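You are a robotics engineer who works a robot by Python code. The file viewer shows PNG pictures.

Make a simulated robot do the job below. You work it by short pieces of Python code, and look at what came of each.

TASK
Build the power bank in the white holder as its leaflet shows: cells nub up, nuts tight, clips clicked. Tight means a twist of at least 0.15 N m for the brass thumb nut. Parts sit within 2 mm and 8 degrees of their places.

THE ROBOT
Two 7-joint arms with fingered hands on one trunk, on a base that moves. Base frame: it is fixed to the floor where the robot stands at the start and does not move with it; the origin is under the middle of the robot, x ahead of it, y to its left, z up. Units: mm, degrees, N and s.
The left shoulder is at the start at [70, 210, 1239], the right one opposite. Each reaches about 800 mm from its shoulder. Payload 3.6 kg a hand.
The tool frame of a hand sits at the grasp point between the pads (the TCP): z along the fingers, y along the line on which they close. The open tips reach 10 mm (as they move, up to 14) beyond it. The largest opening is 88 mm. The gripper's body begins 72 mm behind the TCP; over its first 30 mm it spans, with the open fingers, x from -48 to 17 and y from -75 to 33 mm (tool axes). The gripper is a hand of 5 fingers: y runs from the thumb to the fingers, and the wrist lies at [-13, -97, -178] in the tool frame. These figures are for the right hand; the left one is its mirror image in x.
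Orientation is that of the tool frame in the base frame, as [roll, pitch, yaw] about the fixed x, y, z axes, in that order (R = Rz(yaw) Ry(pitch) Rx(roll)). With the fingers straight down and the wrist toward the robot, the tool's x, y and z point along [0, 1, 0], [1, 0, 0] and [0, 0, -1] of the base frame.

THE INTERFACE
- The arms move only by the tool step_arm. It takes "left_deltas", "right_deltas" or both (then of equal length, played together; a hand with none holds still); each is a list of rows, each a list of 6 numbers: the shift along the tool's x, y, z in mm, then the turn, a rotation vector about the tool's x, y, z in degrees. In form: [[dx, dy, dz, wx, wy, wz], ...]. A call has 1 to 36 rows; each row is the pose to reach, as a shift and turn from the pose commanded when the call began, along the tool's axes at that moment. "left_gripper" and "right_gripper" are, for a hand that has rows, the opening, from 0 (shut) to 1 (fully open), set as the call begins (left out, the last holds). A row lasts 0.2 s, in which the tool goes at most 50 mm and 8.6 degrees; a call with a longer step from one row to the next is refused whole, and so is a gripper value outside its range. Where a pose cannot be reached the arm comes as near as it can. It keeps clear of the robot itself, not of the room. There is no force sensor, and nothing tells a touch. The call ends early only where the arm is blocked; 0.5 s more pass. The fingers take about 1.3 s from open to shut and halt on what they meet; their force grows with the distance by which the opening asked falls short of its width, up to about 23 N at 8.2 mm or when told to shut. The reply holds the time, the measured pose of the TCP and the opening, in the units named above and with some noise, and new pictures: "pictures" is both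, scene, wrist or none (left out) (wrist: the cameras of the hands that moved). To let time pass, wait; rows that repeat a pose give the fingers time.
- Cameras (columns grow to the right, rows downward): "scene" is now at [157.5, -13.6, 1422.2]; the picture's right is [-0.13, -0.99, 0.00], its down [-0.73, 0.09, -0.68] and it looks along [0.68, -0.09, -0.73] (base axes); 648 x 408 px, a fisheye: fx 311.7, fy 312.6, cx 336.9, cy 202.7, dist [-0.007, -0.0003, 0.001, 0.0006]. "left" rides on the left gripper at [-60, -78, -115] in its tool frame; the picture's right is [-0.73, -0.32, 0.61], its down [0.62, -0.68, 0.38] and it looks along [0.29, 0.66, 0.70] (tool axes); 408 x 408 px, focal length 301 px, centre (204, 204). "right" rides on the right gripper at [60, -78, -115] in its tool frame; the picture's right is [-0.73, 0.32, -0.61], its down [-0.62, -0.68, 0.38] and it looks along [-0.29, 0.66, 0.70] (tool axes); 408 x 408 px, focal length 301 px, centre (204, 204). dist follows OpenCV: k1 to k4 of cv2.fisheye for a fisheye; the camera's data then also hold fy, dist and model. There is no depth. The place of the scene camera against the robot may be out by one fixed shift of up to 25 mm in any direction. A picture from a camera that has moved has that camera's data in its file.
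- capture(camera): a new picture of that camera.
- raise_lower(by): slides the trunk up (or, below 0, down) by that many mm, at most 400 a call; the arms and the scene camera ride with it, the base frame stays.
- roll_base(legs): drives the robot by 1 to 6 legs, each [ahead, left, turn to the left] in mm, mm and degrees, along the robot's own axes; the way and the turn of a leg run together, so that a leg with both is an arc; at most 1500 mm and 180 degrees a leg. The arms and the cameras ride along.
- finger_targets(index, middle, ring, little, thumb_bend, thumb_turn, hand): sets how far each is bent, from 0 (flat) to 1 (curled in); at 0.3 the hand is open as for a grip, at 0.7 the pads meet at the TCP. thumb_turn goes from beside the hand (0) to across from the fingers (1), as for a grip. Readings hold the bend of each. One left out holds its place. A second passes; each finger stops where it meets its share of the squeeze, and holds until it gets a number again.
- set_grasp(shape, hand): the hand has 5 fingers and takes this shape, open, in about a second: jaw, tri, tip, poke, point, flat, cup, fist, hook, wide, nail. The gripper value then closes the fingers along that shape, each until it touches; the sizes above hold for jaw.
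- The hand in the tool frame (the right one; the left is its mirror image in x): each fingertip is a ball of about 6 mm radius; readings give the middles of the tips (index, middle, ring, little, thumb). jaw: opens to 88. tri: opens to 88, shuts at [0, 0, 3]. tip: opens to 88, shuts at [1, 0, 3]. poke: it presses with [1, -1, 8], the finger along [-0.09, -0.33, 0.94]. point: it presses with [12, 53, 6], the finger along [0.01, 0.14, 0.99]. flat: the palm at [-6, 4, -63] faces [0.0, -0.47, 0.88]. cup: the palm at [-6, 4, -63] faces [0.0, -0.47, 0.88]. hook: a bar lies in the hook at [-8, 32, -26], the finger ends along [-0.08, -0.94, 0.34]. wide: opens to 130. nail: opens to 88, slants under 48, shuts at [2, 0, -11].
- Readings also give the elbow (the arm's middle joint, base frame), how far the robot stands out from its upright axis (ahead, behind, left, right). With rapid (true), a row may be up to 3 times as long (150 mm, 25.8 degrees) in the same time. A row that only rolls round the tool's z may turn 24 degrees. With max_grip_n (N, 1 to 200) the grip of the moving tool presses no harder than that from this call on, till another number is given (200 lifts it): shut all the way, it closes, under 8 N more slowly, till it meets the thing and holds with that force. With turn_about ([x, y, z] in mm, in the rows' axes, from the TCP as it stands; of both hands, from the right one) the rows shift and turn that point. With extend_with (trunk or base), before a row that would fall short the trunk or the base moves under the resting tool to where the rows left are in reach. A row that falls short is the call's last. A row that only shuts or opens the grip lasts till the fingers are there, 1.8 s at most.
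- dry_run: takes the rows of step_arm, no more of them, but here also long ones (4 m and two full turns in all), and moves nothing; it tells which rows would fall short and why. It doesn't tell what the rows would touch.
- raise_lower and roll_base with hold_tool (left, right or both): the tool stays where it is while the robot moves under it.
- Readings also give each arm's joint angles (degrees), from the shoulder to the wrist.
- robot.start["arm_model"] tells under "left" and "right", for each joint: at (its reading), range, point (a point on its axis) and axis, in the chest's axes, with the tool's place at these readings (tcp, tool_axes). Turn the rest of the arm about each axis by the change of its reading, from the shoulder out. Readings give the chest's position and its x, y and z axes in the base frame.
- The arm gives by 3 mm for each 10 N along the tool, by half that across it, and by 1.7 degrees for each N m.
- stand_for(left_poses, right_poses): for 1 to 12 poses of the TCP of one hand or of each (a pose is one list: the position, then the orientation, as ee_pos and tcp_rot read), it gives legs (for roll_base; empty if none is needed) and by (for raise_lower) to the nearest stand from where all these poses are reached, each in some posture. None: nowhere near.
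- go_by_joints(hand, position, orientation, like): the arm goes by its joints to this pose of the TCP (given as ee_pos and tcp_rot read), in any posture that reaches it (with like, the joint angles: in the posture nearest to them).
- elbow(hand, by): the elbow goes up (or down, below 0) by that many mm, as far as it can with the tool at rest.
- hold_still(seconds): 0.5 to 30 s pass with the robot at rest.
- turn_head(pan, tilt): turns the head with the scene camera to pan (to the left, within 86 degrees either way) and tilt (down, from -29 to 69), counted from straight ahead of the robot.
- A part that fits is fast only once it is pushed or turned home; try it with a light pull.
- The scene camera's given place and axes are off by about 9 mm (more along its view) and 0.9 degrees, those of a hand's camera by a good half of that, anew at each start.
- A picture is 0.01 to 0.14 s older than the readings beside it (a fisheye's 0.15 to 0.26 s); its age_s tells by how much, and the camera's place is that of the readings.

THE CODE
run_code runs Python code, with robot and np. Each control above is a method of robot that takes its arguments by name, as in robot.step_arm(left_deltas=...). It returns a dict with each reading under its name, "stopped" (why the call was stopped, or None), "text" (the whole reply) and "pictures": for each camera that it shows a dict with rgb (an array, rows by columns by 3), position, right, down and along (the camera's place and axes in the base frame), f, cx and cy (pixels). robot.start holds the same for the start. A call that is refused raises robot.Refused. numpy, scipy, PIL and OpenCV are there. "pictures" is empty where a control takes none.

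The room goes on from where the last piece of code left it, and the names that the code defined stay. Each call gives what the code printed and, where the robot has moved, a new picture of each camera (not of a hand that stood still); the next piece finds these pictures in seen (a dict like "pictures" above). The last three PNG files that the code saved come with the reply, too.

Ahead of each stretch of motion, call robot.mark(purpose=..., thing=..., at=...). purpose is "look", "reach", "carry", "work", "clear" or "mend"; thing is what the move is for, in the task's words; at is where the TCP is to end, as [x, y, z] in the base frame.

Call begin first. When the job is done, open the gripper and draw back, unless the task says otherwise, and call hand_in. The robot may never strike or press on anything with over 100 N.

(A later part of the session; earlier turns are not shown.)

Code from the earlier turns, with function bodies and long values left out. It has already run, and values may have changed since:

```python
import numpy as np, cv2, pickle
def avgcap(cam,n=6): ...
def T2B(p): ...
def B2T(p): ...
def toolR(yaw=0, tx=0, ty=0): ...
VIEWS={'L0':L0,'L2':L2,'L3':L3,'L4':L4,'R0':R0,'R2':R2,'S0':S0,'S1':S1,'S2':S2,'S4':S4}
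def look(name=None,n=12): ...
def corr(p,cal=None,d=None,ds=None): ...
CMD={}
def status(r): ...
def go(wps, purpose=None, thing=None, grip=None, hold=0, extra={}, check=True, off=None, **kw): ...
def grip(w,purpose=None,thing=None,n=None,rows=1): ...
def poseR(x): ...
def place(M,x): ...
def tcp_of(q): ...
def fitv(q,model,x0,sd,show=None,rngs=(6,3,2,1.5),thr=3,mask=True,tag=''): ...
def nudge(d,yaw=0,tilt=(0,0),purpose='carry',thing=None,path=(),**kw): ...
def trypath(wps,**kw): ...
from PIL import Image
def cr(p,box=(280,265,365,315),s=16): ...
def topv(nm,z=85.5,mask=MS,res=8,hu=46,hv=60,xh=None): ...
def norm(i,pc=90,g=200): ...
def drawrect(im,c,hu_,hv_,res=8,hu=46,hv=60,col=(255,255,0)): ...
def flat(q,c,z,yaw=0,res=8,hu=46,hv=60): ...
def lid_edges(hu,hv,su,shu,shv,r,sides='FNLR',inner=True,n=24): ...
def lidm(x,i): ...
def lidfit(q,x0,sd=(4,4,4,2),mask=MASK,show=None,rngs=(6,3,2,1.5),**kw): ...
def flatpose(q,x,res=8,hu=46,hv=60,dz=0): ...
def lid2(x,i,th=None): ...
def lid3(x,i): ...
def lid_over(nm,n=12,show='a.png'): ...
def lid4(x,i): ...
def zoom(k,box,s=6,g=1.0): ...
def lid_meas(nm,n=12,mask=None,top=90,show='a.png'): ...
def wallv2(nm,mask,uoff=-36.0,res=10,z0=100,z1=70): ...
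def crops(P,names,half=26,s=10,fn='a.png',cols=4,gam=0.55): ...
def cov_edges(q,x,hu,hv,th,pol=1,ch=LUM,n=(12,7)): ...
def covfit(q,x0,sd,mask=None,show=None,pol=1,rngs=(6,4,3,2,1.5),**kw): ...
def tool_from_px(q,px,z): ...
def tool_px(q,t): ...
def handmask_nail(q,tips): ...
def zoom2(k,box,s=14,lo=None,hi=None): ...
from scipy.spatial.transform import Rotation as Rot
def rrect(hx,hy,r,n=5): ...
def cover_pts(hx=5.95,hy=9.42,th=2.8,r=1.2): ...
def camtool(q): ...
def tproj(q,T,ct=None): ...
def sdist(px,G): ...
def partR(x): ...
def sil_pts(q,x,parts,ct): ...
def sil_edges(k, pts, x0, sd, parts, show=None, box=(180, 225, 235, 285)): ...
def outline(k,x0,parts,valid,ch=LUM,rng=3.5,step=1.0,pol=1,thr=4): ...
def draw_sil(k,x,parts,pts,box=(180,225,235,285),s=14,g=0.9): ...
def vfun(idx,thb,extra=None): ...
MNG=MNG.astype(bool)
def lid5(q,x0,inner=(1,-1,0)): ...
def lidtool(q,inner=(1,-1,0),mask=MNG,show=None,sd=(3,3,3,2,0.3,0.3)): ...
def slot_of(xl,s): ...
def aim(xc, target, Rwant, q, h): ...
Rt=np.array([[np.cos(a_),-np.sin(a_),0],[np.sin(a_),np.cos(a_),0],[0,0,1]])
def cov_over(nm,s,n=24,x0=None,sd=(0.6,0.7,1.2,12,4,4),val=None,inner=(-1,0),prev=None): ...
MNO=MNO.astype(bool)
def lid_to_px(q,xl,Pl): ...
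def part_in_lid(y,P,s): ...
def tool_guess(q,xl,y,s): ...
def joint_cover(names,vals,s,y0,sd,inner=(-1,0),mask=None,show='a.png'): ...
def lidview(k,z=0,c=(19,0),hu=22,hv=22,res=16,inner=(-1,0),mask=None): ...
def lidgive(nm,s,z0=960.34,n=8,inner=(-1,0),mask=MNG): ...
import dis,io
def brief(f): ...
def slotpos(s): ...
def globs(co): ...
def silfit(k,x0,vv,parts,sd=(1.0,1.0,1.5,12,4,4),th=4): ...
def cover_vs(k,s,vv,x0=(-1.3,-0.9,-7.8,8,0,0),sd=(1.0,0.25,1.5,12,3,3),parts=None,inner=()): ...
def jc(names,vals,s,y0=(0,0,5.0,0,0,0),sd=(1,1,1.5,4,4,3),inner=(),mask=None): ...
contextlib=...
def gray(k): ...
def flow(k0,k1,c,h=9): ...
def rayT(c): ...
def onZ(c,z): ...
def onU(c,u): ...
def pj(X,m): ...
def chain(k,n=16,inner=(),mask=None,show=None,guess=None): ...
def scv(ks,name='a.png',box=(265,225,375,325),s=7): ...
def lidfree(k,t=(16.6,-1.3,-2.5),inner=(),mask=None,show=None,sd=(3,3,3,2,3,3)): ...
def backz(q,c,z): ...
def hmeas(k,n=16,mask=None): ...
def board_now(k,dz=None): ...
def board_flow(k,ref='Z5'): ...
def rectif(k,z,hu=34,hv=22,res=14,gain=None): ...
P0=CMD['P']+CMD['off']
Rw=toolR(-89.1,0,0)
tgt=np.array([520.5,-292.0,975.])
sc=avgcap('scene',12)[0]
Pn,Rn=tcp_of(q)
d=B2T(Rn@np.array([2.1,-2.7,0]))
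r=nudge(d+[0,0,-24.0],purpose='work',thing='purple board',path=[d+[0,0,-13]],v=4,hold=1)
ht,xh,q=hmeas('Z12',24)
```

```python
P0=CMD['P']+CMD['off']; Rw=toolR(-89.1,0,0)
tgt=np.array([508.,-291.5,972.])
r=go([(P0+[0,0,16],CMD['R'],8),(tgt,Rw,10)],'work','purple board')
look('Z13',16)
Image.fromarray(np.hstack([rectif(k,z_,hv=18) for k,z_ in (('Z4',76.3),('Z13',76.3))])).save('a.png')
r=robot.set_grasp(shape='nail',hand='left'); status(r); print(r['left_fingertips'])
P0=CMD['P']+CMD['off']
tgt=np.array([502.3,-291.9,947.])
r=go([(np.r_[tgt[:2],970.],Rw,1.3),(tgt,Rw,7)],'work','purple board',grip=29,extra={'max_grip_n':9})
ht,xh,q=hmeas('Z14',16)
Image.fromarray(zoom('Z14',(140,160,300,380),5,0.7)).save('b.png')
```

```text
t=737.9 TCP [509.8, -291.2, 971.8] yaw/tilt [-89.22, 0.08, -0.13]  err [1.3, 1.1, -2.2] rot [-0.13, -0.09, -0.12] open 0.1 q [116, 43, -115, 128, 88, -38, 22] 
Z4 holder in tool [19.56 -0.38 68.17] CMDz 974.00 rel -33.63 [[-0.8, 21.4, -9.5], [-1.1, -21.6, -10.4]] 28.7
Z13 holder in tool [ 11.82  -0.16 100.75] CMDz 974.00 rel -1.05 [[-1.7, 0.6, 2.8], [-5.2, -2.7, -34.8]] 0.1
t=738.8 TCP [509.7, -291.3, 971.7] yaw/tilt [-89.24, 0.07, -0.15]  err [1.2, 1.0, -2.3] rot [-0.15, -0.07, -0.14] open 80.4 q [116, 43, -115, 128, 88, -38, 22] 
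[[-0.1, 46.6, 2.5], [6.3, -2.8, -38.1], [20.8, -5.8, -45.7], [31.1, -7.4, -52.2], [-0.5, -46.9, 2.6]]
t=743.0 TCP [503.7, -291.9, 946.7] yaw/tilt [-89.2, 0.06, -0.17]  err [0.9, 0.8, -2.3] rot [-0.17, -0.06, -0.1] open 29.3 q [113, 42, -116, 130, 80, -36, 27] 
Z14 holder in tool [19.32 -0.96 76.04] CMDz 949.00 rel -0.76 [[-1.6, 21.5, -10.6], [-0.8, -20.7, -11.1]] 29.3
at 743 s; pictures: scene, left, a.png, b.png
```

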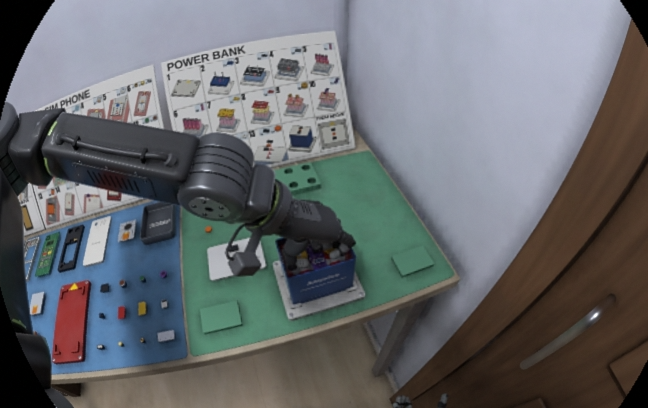

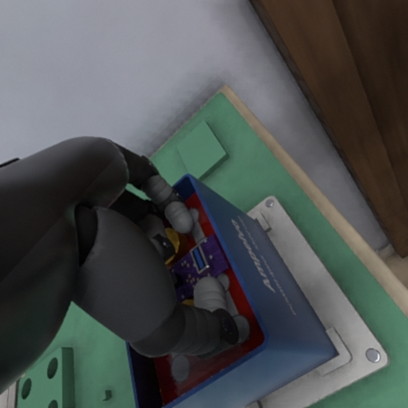

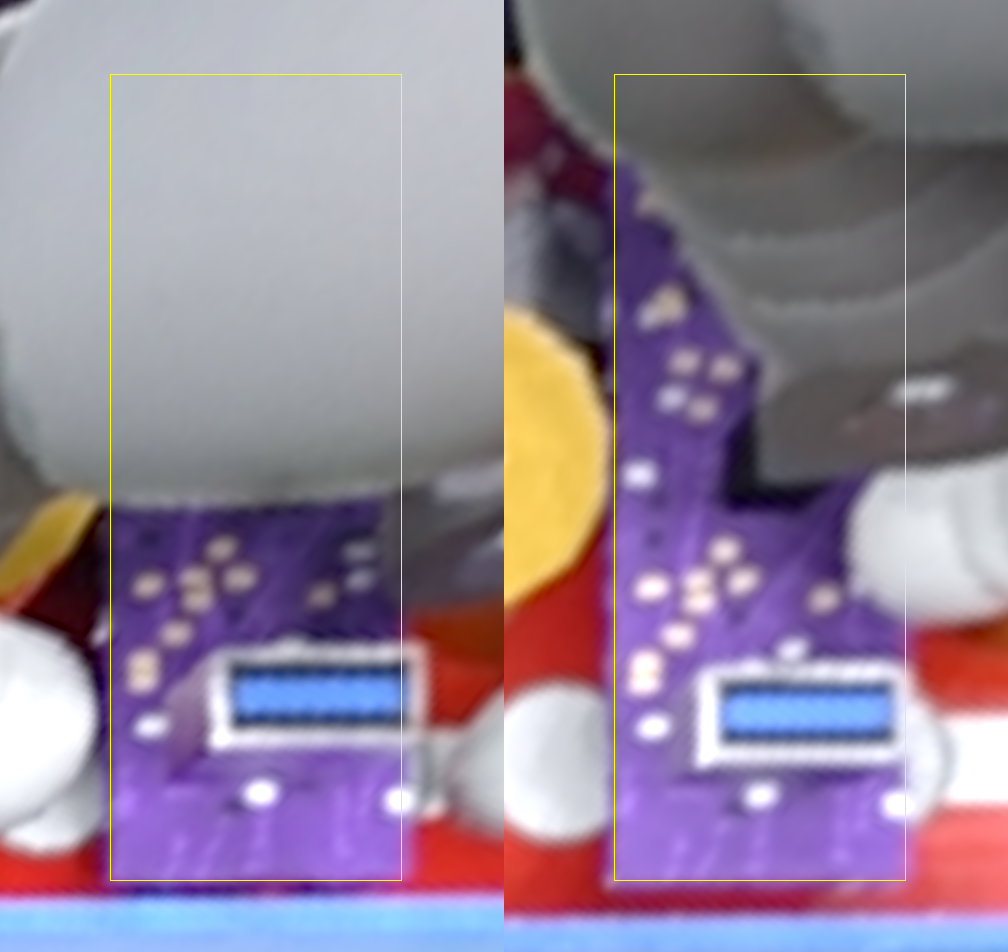

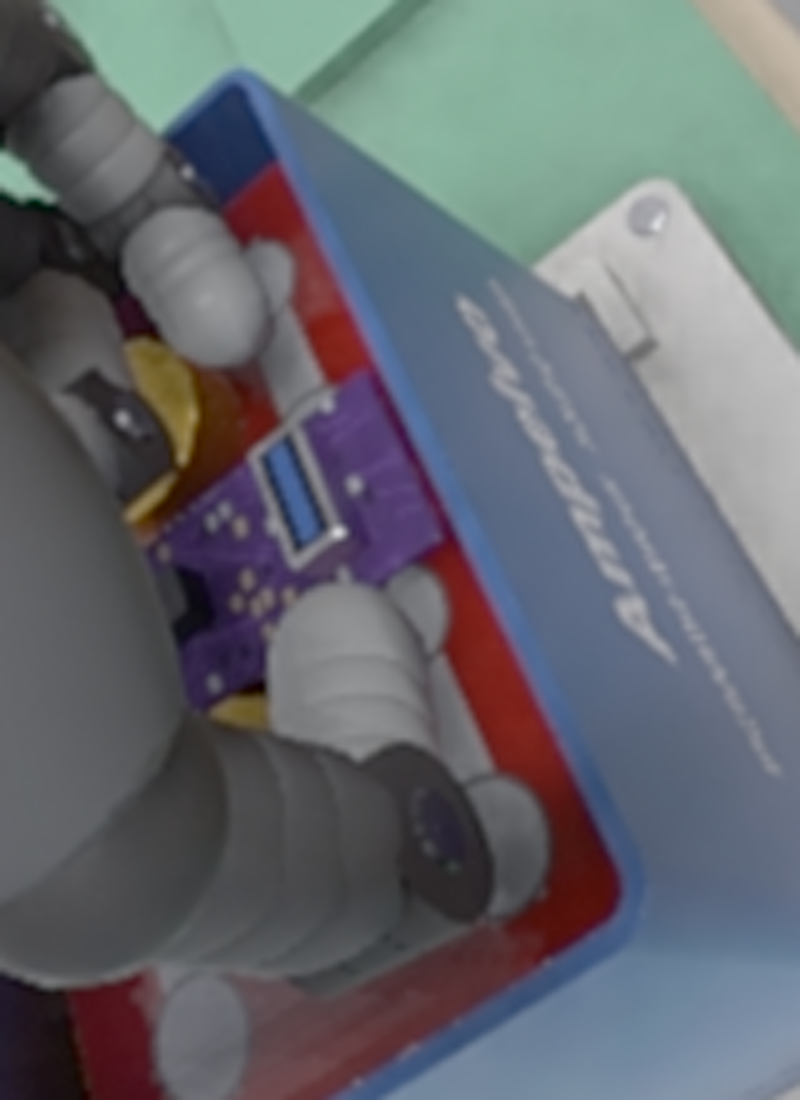

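```python
r=nudge((0,0,-6.4),purpose='work',thing='purple board',v=3)
ht,xh,q=hmeas('Z15',16)
r=grip(0,'work','purple board',9)
ht,xh,q=hmeas('Z16',16)
def boardoff(k,ref='Z4',z=76.3):
    # apparent shift of the board's print in the rectified picture (u,v in mm)
    from scipy import ndimage as ndi
    res=8; out=[]
    def R_(kk):
        with contextlib.redirect_stdout(io.StringIO()): _,xh_,_q=hmeas(kk,0)
        return topv(kk,z=z,res=res,hu=34,hv=18,xh=xh_).mean(2).astype(float)
    A=R_(ref); B=R_(k); A=ndi.gaussian_filter(A,1.5)-ndi.gaussian_filter(A,12); B=ndi.gaussian_filter(B,1.5)-ndi.gaussian_filter(B,12)
    for (u_,v_,h_) in ((-7.6,2.6,2.6),(-7,-6.5,2.3),(-22.6,-0.6,1.8)):
        c0,c1=(34-u_)*res,(18-v_)*res; ys,xs=np.mgrid[c0-h_*res:c0+h_*res,c1-h_*res:c1+h_*res]
        a_=ndi.map_coordinates(A,[ys,xs],order=1); a_=(a_-a_.mean())/a_.std(); best=(-9,)
        for dy in np.arange(-24,24.1,0.5):
            for dx in np.arange(-24,24.1,0.5):
                b_=ndi.map_coordinates(B,[ys[::2,::2]+dy,xs[::2,::2]+dx],order=1); cc=np.mean(a_[::2,::2]*(b_-b_.mean())/b_.std())
                if cc>best[0]: best=(cc,-dy/res,-dx/res)
        out.append(np.round(best,2).tolist())
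    print(k,'ncc,du,dv',out)
for k in ('Z10','Z14','Z15','Z16'): boardoff(k)
r=nudge((0,0,2.0),purpose='work',thing='purple board',v=1.0)
ht,xh,q=hmeas('Z17',16); boardoff('Z17')
```

```text
t=744.1 TCP [504.3, -292.1, 940.4] yaw/tilt [-89.2, 0.08, -0.22]  err [1.5, 0.6, -2.2] rot [-0.22, -0.08, -0.1] open 29.3 q [113, 41, -118, 130, 79, -35, 28] 
Z15 holder in tool [18.89 -0.48 69.98] CMDz 942.60 rel -0.42 [[-1.6, 21.5, -10.6], [-0.8, -20.7, -11.1]] 29.3
t=745.4 TCP [503.7, -292.9, 940.1] yaw/tilt [-89.29, 0.05, -0.21]  err [0.9, -0.2, -2.5] rot [-0.21, -0.06, -0.19] open 15.5 q [113, 41, -118, 130, 79, -35, 28] 
   tips [-2.9, 12.8, -9.2] [-1.8, -16.2, -12.2] bend [0.73, 0.95, 0.97, 0.98, 0.5, 1.0]
Z16 holder in tool [18.67 -1.16 70.62] CMDz 942.60 rel 0.22 [[-2.9, 12.8, -9.2], [-1.8, -16.2, -12.2]] 15.5
Z10 ncc,du,dv [[0.97, 1.12, -0.81], [0.96, 1.0, -1.0], [0.98, 0.94, -0.69]]
Z14 ncc,du,dv [[0.99, -0.06, 0.06], [0.96, -0.12, -0.0], [0.97, -0.06, 0.25]]
Z15 ncc,du,dv [[0.98, -0.06, 0.06], [0.94, -0.12, -0.0], [0.97, -0.06, 0.25]]
Z16 ncc,du,dv [[0.94, 0.06, 0.06], [0.93, -0.06, -0.06], [0.98, -0.0, 0.19]]
t=746.2 TCP [503.8, -292.6, 942.1] yaw/tilt [-89.22, 0.1, -0.29]  err [1.0, 0.1, -2.5] rot [-0.29, -0.1, -0.12] open 14.9 q [113, 41, -118, 130, 79, -35, 28] 
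Z17 holder in tool [18.72 -1.21 71.11] CMDz 944.60 rel -1.29 [[-3.3, 12.4, -10.0], [-1.9, -14.7, -11.7]] 14.9
Z17 ncc,du,dv [[0.93, -0.06, 0.19], [0.95, -0.19, 0.19], [0.98, -0.12, 0.44]]
at 746 s; pictures: scene, left
```

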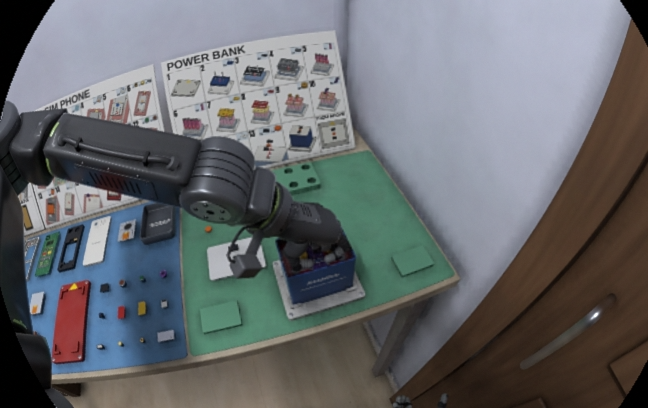

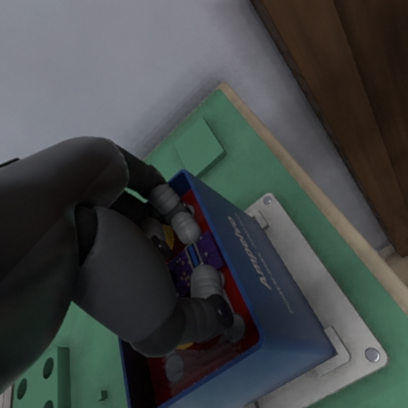

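```python
r=nudge((0,0,1.0),purpose='work',thing='purple board',v=1.0)
ht,xh,q=hmeas('Z18',16); boardoff('Z18')
Image.fromarray(np.hstack([zoom(k,(150,190,270,340),4,0.7) for k in ('Z16','Z17','Z18')])).save('a.png')
```

```text
t=746.8 TCP [503.9, -292.6, 942.5] yaw/tilt [-89.23, 0.09, -0.27]  err [1.1, 0.1, -3.1] rot [-0.27, -0.09, -0.13] open 14.1 q [113, 41, -118, 130, 79, -36, 28] 
Z18 holder in tool [18.67 -1.26 71.34] CMDz 945.60 rel -2.06 [[-3.3, 12.4, -10.0], [-2.0, -14.5, -10.9]] 14.1
Z18 ncc,du,dv [[0.93, -0.06, 0.25], [0.96, -0.25, 0.19], [0.98, -0.12, 0.44]]
at 747 s; pictures: scene, a.png
```

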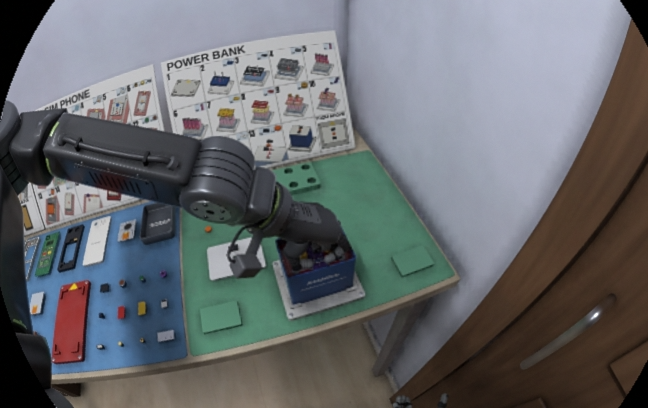

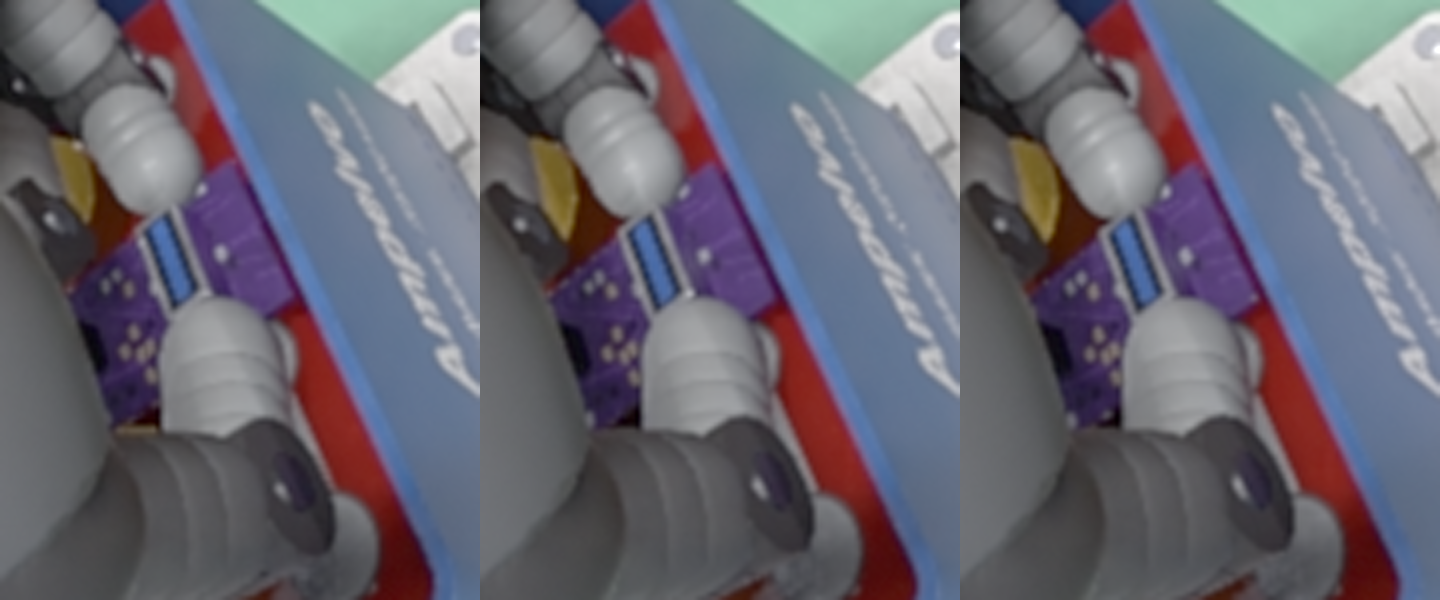

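```python
r=nudge((0,0,1.0),purpose='work',thing='purple board',v=1.0)
ht,xh,q=hmeas('Z19',16); boardoff('Z19')
Image.fromarray(np.hstack([zoom(k,(150,190,270,340),4,0.7) for k in ('Z17','Z18','Z19')])).save('a.png')
```

```text
t=747.0 TCP [503.9, -292.6, 942.5] yaw/tilt [-89.24, 0.1, -0.27]  err [1.1, 0.1, -4.1] rot [-0.27, -0.1, -0.14] open 14.0 q [113, 41, -118, 130, 79, -36, 28] 
Z19 holder in tool [18.65 -1.24 71.41] CMDz 946.60 rel -2.99 [[-3.3, 12.4, -10.0], [-2.0, -14.5, -10.9]] 14.0
Z19 ncc,du,dv [[0.92, -0.12, 0.25], [0.96, -0.19, 0.12], [0.97, -0.12, 0.5]]
at 747 s; pictures: scene, a.png
```

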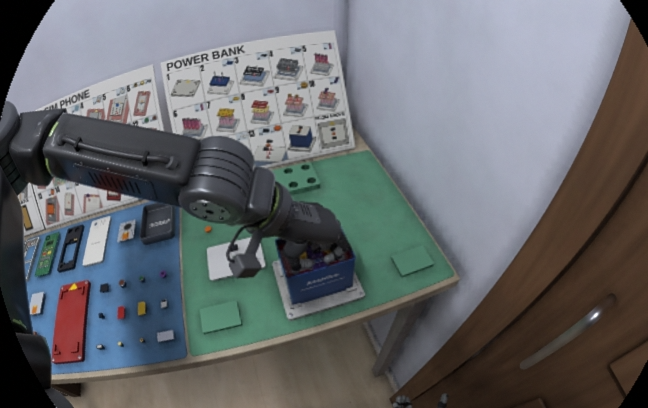

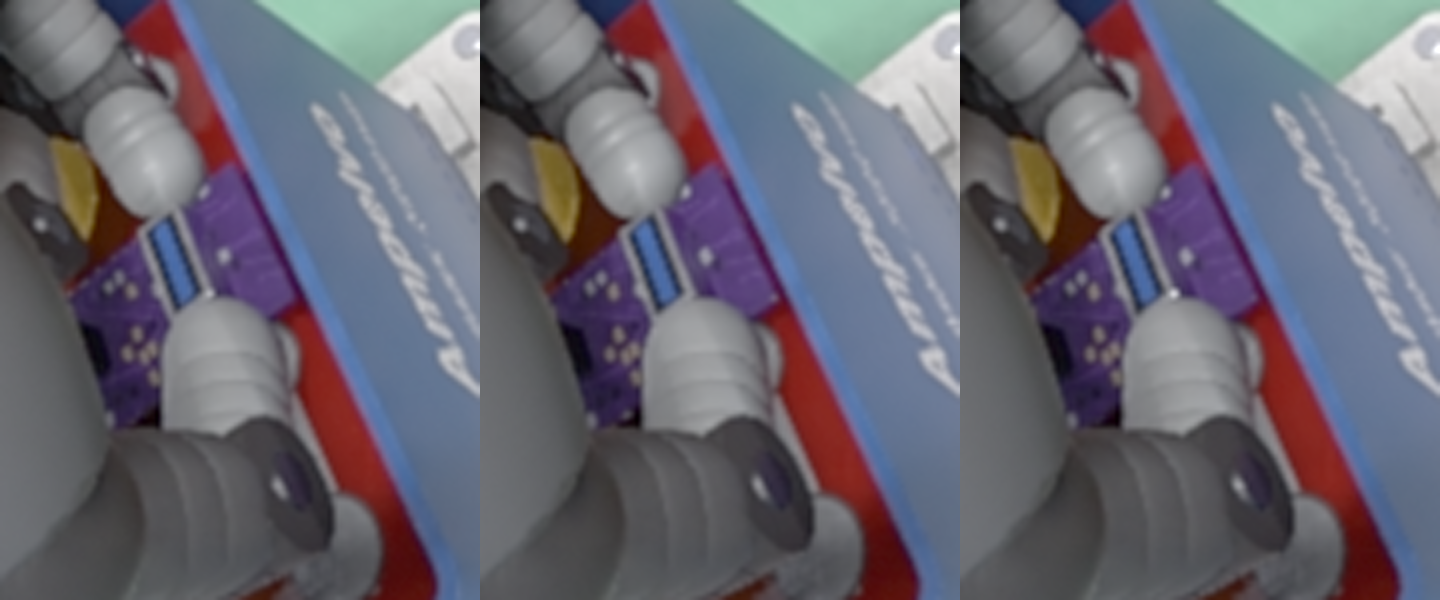

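```python
r=robot.hold_still(seconds=0.7); status(r)
ht,xh,q=hmeas('Z20',16); boardoff('Z20')
Image.fromarray(np.hstack([zoom(k,(150,190,270,340),4,0.7) for k in ('Z18','Z19','Z20')])).save('a.png')
```

```text
t=747.7 TCP [503.9, -292.5, 942.5] yaw/tilt [-89.23, 0.1, -0.27]  err [1.1, 0.2, -4.1] rot [-0.27, -0.1, -0.13] open 14.0 q [113, 41, -118, 130, 79, -36, 28] 
Z20 holder in tool [18.65 -1.24 71.38] CMDz 946.60 rel -3.02 [[-3.3, 12.4, -10.0], [-2.0, -14.5, -10.9]] 14.0
Z20 ncc,du,dv [[0.92, -0.12, 0.25], [0.96, -0.25, 0.19], [0.98, -0.12, 0.5]]
at 748 s; pictures: scene, a.png
```

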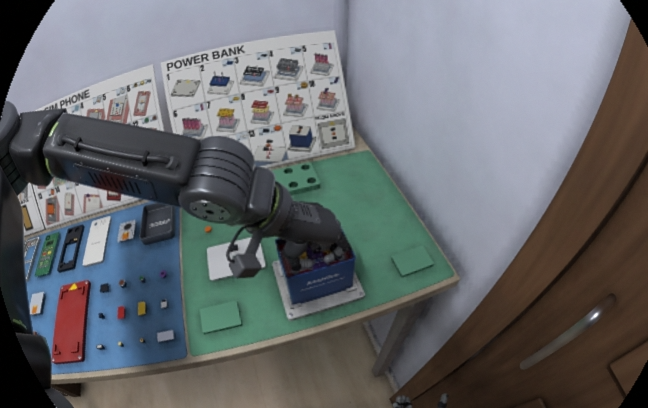

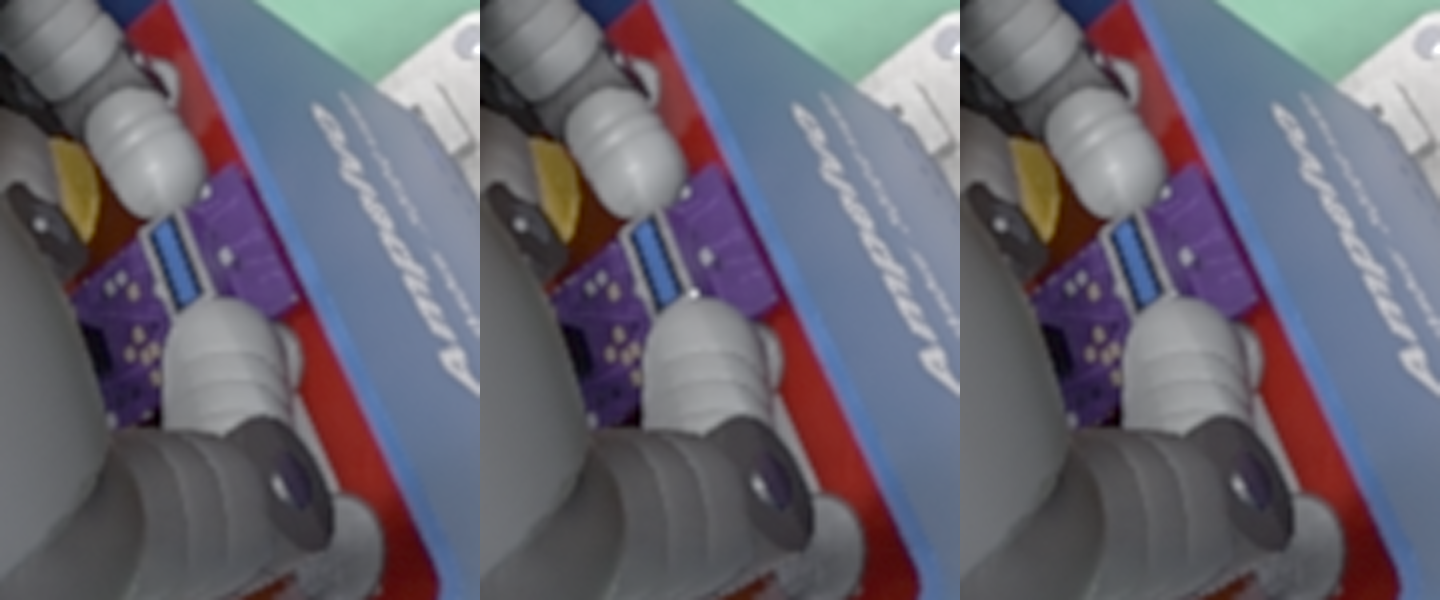

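```python
r=nudge((0,0,-3.0),purpose='clear',thing='purple board',v=3,grip=28,hold=1)
P0=CMD['P']+CMD['off']; R_=toolR(-89.6,0,0)
tgt=np.array([591.3,-165.2,877.])
wps=[(P0+[0,0,16],CMD['R'],10),(P0+[6,8,33],CMD['R'],20),(np.array([560,-205,978.]),R_,40),(np.array([586,-170,950.]),R_,40),(tgt+[0,0,16],R_,35),(tgt,R_,12)]
print(trypath(wps))
r=go(wps,'reach','white lid')
look('A0',16); xl=lidfree('A0',t=(16.5,-1,6.5),mask=MNO,show='c.png',inner=(0,),sd=(3,3,3,2,.3,.3))
q=corr(VIEWS['A0']); Pn,Rn=tcp_of(q); print('slot in tool',(Rn.T@T2B(slot_of(xl,-1)-Pn)).round(2))
sc=avgcap('scene',16)[0]; VIEWS['SCA0']=sc; scv(('SCA0',),'b.png',box=(265,215,375,325),s=8)
```

```text
t=748.8 TCP [505.0, -292.8, 939.8] yaw/tilt [-89.22, 0.16, -0.2]  err [2.2, -0.1, -3.8] rot [-0.2, -0.16, -0.12] open 28.6 q [113, 41, -118, 130, 79, -35, 28] 
(11, 'every row is in reach\nleft fingertips at the last pose, as now bent (base frame): [[620.0, 6.0, 886.0], [621.0, 31.0, 918.0], [633.0, 38.0, 925.0], [642.0, 43.0, 930.0], [607.0, 46.0, 887.0]]')
t=751.5 TCP [593.8, -164.9, 875.8] yaw/tilt [-89.64, 0.05, -0.26]  err [2.0, 1.1, -3.2] rot [-0.26, -0.05, -0.04] open 27.8 q [106, 66, -123, 121, 99, -34, -21] 
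A0 lid [ 609.33 -164.09  870.18   -0.07    0.12    0.63] in tool [15.55 -0.69  5.63] hand [ 593.8 -164.9  875.8] [-89.64   0.05  -0.26] 27.8
slot in tool [-3.49 -0.83  5.4 ]
at 752 s; pictures: scene, left, c.png, b.png
```

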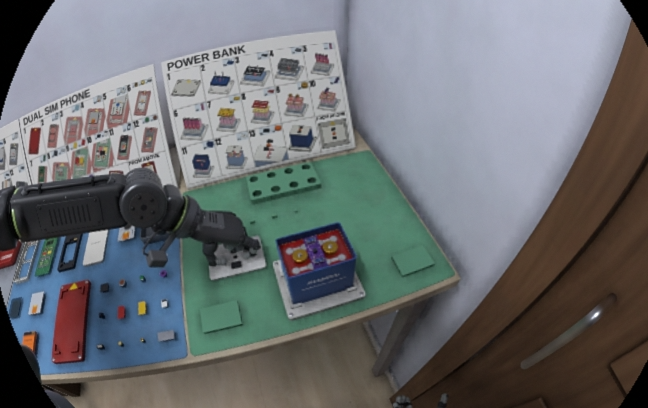

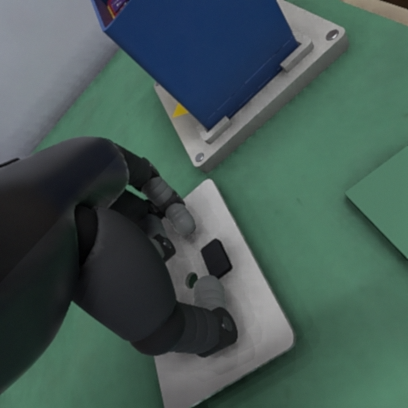

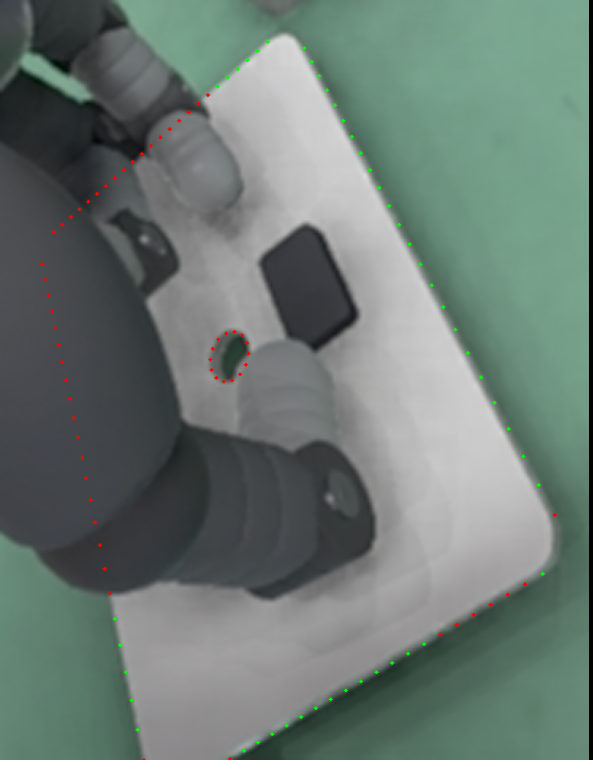

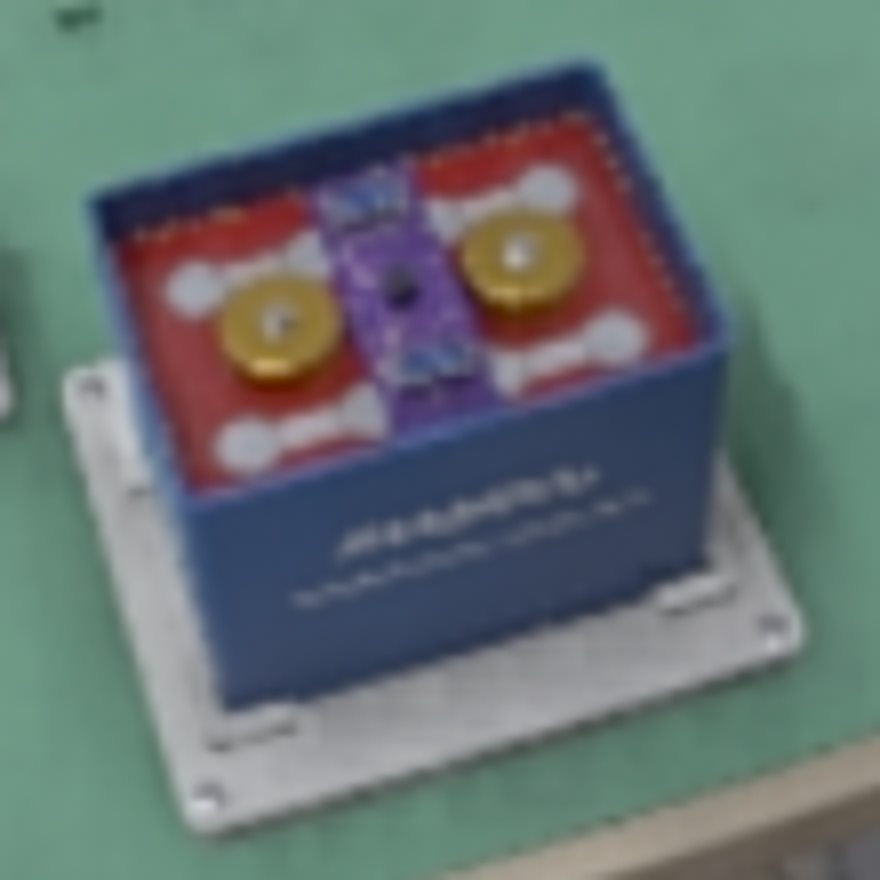

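```python
VIEWS['SCA0']=avgcap('scene',48)[0]
for ref in ('SCZ11','SCZ3'):
    print(ref,{n_:flow(ref,'SCA0',c_,h_)[0].round(2).tolist() for n_,(c_,h_) in {'near socket':((319,261),4),'nutL':((300,256),5),'discL':((296,271),4),'discR':((342,257),3),'text':((323,280),8),'rim':((291,276),3)}.items()})
d=B2T(Rn@np.array([-3.49+2.3,-0.83+0.8,0])); d[2]=-8.5
r=nudge(d,yaw=-0.4,purpose='reach',thing='white lid',v=3)
look('A1',16); xl=lidfree('A1',t=(16.7,-0.8,-3),mask=MNO,inner=(),sd=(3,3,3,2,.3,.3))
q=corr(VIEWS['A1']); Pn,Rn=tcp_of(q); print('slot in tool',(Rn.T@T2B(slot_of(xl,-1)-Pn)).round(2))
```

```text
SCZ11 {'near socket': [-0.55, -0.07], 'nutL': [-0.26, 0.3], 'discL': [0.21, -0.61], 'discR': [-0.33, -0.54], 'text': [1.47, -1.08], 'rim': [-0.01, -0.92]}
SCZ3 {'near socket': [0.27, -0.96], 'nutL': [-3.46, -0.29], 'discL': [-1.81, 0.19], 'discR': [0.54, -0.46], 'text': [0.88, 0.08], 'rim': [-2.47, -0.67]}
t=752.6 TCP [591.6, -166.6, 868.8] yaw/tilt [-90.21, 0.01, -0.35]  err [1.0, -0.6, -1.7] rot [-0.35, -0.01, -0.21] open 27.8 q [104, 66, -124, 121, 98, -34, -22] 
A1 lid [ 609.17 -165.38  870.32   -0.07   -0.25    0.23] in tool [17.59 -1.23 -1.54] hand [ 591.6 -166.6  868.8] [-90.21   0.01  -0.35] 27.8
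slot in tool [-1.45 -1.18 -1.61]
at 753 s; pictures: scene, left
```

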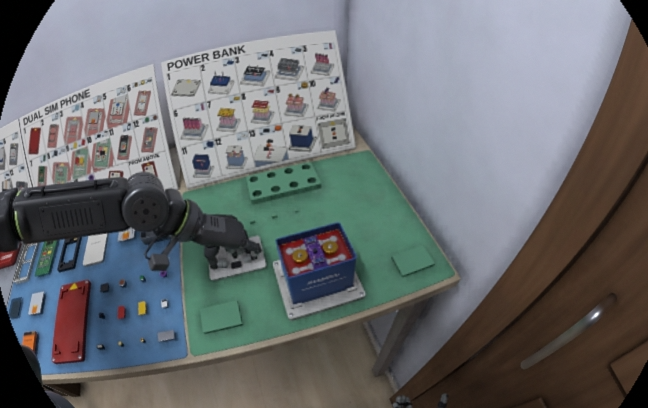

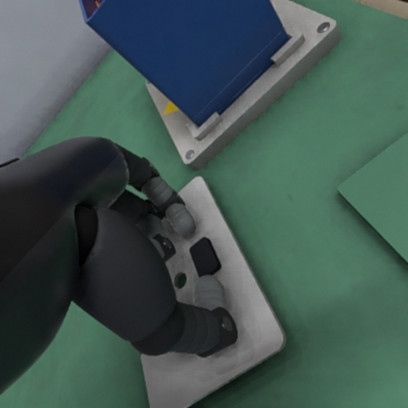

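```python
d=B2T(Rn@np.array([0.7,-0.3,0])); d[2]=-1.9
r=nudge(d,purpose='reach',thing='white lid',v=1.5,hold=1)
look('A2',12); xl=lidfree('A2',t=(16.7,-0.8,-3),mask=MNO,inner=(),sd=(3,3,3,2,.3,.3))
r=grip(0,'carry','white lid',8)
r=nudge((0,0,14),purpose='carry',thing='white lid',v=4)
look('A3',16); xl=lidfree('A3',show='c.png')
Image.fromarray(np.hstack([zoom(k,(165,210,245,310),6,0.8) for k in ('Z0','A3')])).save('b.png')
```

```text
t=753.3 TCP [593.4, -165.5, 866.1] yaw/tilt [-90.29, 0.06, -0.32]  err [2.1, 0.2, -2.5] rot [-0.32, -0.06, -0.29] open 27.8 q [104, 66, -124, 121, 98, -33, -22] 
A2 lid [ 610.2  -164.5   869.09   -0.1    -0.18    0.06] in tool [16.8  -1.06 -2.97] hand [ 593.4 -165.5  866.1] [-90.29   0.06  -0.32] 27.8
t=754.6 TCP [592.9, -164.5, 865.5] yaw/tilt [-90.25, 0.11, -0.33]  err [1.6, 1.2, -3.1] rot [-0.33, -0.11, -0.25] open 15.9 q [104, 66, -124, 121, 98, -33, -22] 
   tips [-2.8, 13.8, -10.3] [-2.2, -15.3, -12.2] bend [0.73, 0.95, 0.97, 0.98, 0.5, 1.0]
t=756.0 TCP [591.6, -165.0, 878.7] yaw/tilt [-90.2, 0.12, -0.33]  err [0.3, 0.7, -3.9] rot [-0.33, -0.12, -0.2] open 13.6 q [105, 66, -122, 122, 99, -35, -22] 
A3 lid [ 608.58 -163.19  881.75    0.94   -0.82   -0.54] in tool [16.99 -1.8  -3.05] hand [ 591.6 -165.   878.7] [-90.2    0.12  -0.33] 13.6
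at 756 s; pictures: scene, left, c.png, b.png
```

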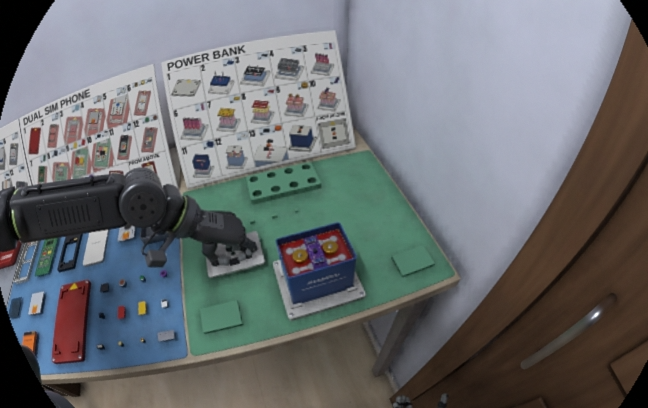

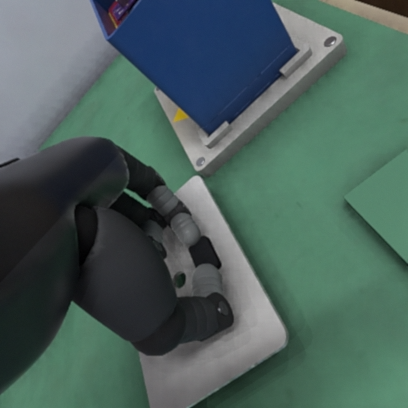

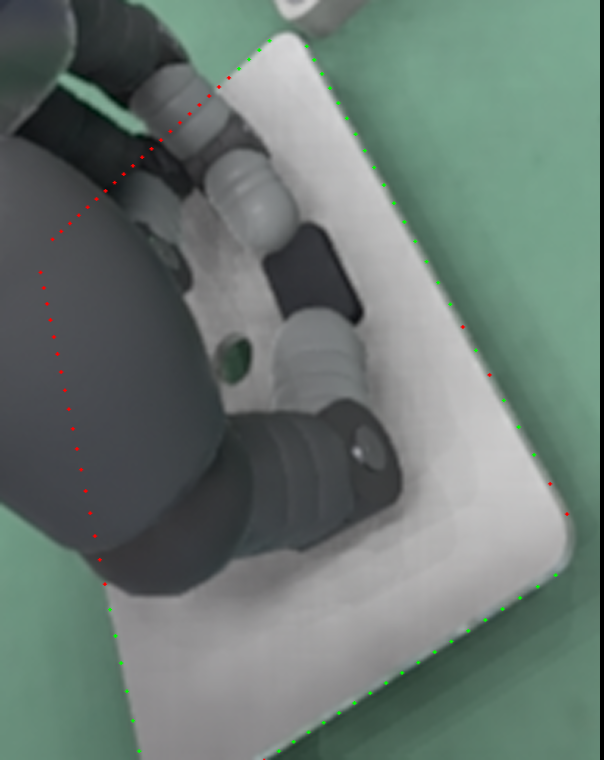

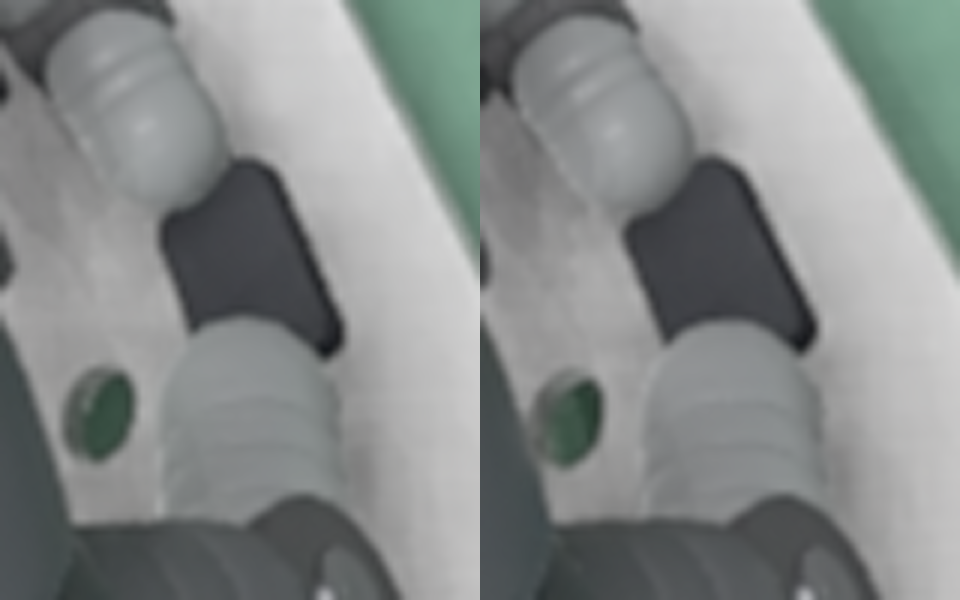

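```python
P0=CMD['P']+CMD['off']; R_=CMD['R']
qA=corr(VIEWS['A3']); PA,RA=tcp_of(qA); LIN=RA.T@T2B(xl[:3]-PA); LRI=RA.T@Rt@poseR(xl)
tgt=np.array([504.6,-293.0,964.])
wps=[(P0+[-1,0,25],R_,20),(np.array([586,-170,955.]),R_,28),(np.array([560,-205,978.]),R_,25),(tgt+[8,14,9],R_,25),(tgt,R_,7)]
print(trypath(wps))
r=go(wps,'carry','white lid')
ht,xh,q=hmeas('A4',24)
def lid_vs(k,show='c.png',rg=((2.5,1.5),(1.5,1.2))):
    with contextlib.redirect_stdout(io.StringIO()): t_,xh_,qq=hmeas(k,0)
    Pk,Rk=tcp_of(qq); Rl=Rt.T@Rk@LRI
    e_=Rot.from_matrix(Rl).as_rotvec(degrees=True)
    x0=np.r_[Pk+B2T(Rk@LIN),e_[2],e_[0],e_[1]]
    print('  rigid   : lid-seat',(x0[:3]-xh_[:3]-[0,0,87.45]).round(2),'yaw-seat %.2f'%(x0[3]-xh_[3]-0.4),'tilt',x0[4:].round(2))
    with contextlib.redirect_stdout(io.StringIO()):
        for r_ in rg:
            M=lid5(qq,x0,()); x0=fitv(qq,lambda x_,i: place(M,x_),x0,[1,1,1,1,1,1],mask=MNO|MNG,tag='lid',rngs=r_,show=show)
    print('  fitted  : lid-seat',(x0[:3]-xh_[:3]-[0,0,87.45]).round(2),'yaw-seat %.2f'%(x0[3]-xh_[3]-0.4),'tilt',x0[4:].round(2))
    print('  in-hand flow',[flow('A3',k,c_,h_)[0].round(2).tolist() for c_,h_ in (((208,243),6),((194,237),6),((205,264),6))])
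    return x0,xh_,qq
xl,xh,q=lid_vs('A4')
Image.fromarray(zoom('A4',(120,150,340,408),4,0.7)).save('a.png')
```

```text
(13, 'every row is in reach\nleft fingertips at the last pose, as now bent (base frame): [[573.0, -134.0, 974.0], [577.0, -118.0, 1013.0], [590.0, -110.0, 1019.0], [600.0, -108.0, 1023.0], [565.0, -108.0, 975.0]]')
t=759.0 TCP [505.1, -293.9, 963.0] yaw/tilt [-90.22, 0.03, -0.25]  err [-0.0, -0.1, -3.0] rot [-0.25, -0.03, -0.22] open 13.4 q [116, 42, -116, 129, 86, -36, 22] 
A4 holder in tool [16.75 -2.25 93.04] CMDz 966.00 rel -0.76 [[-1.6, 11.8, -9.7], [-1.7, -15.1, -11.2]] 13.4
  rigid   : lid-seat [ 0.2  -0.04  8.64] yaw-seat 0.13 tilt [-0.74 -0.45]
  fitted  : lid-seat [-0.62  0.17  9.3 ] yaw-seat -0.04 tilt [-0.79 -2.19]
  in-hand flow [[0.44, 0.53], [0.55, 0.14], [0.13, 0.07]]
at 759 s; pictures: scene, left, c.png, a.png
```

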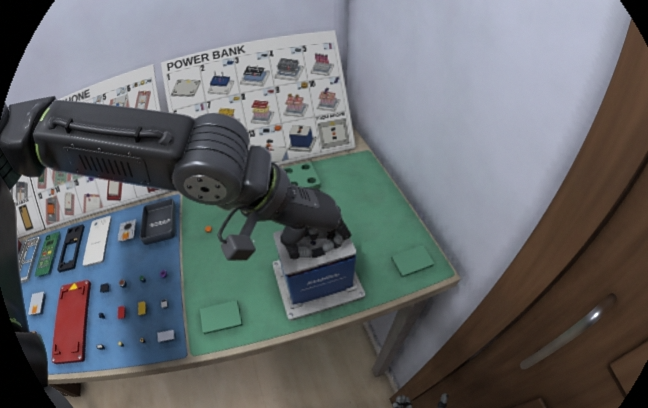

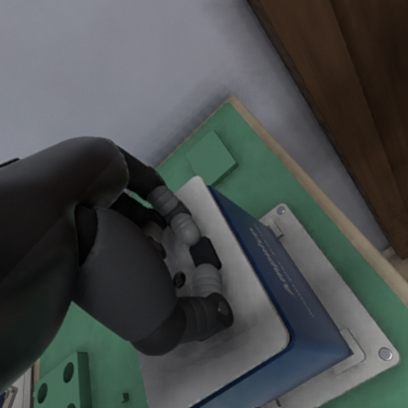

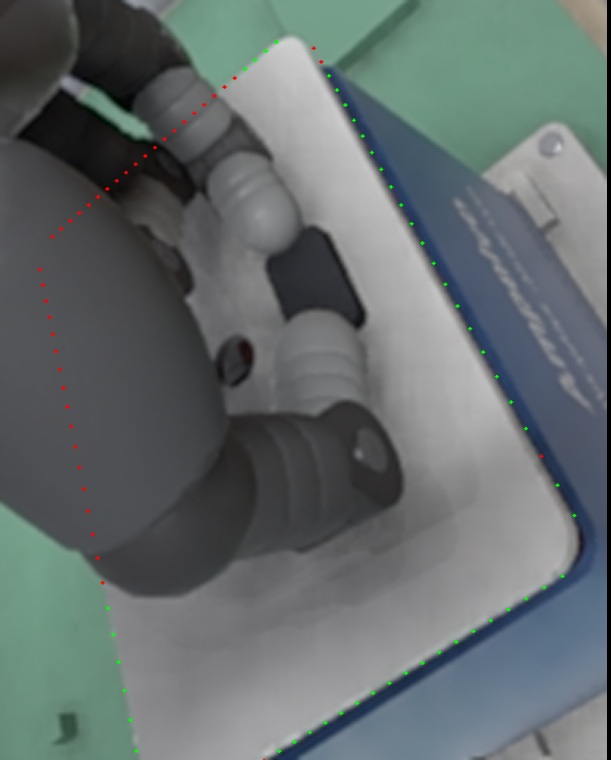

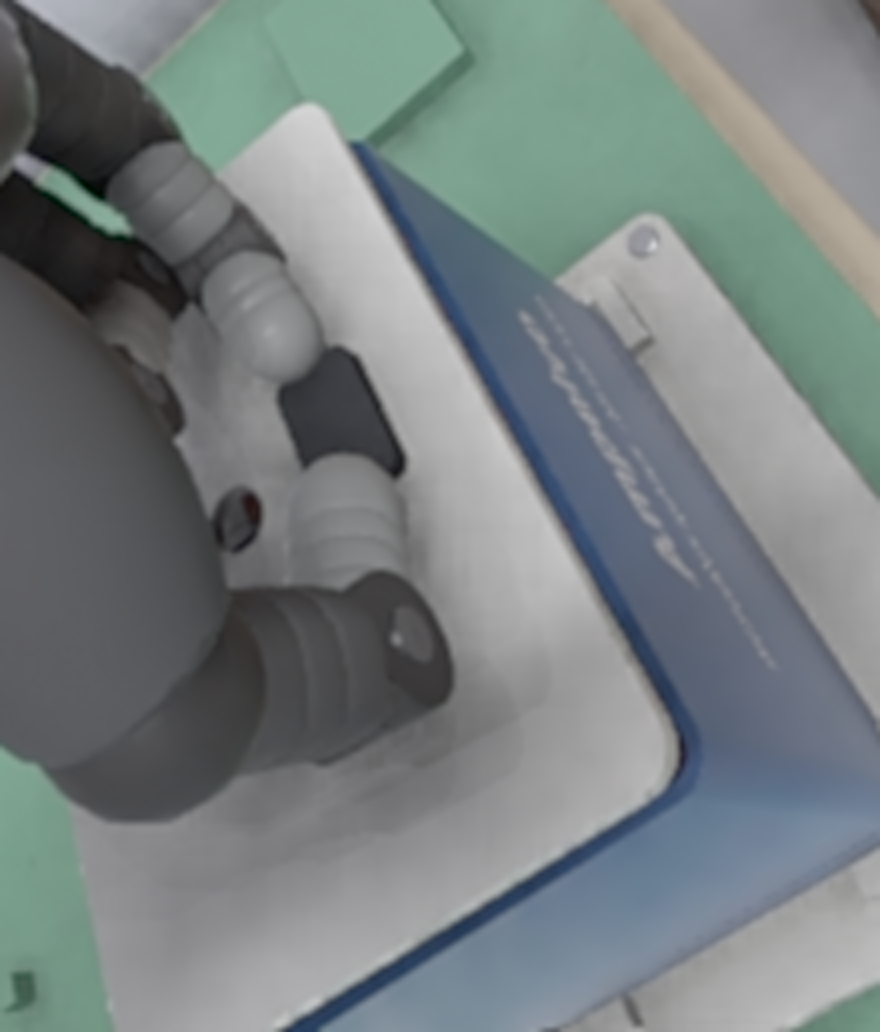

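```python
r=nudge((-0.1,0,-7.8),tilt=(0.5,0.2),purpose='carry',thing='white lid',path=[(-0.1,0,-2.5)],v=1.6,hold=1)
ht,xh,q=hmeas('A5',24); xl,xh,q=lid_vs('A5',rg=((4,2.5,1.5),(1.5,1.2)))
Image.fromarray(np.hstack([zoom(k,(150,160,330,408),4,0.7) for k in ('Y14b','A5')])).save('a.png')
```

```text
t=760.5 TCP [504.5, -293.3, 956.6] yaw/tilt [-90.24, -0.29, 0.23]  err [-0.5, 0.5, -1.6] rot [-0.27, 0.09, -0.24] open 13.6 q [116, 41, -117, 128, 86, -36, 22] 
A5 holder in tool [17.15 -1.22 85.69] CMDz 958.20 rel -0.31 [[-1.6, 11.8, -9.7], [-1.7, -15.1, -11.2]] 13.6
  rigid   : lid-seat [0.29 0.21 1.29] yaw-seat 0.07 tilt [-0.25 -0.14]
  fitted  : lid-seat [0.13 0.13 1.98] yaw-seat 0.11 tilt [-0.16 -3.44]
  in-hand flow [[0.5, 0.69], [0.46, 0.1], [-0.29, 0.01]]
at 761 s; pictures: scene, left, c.png, a.png
```

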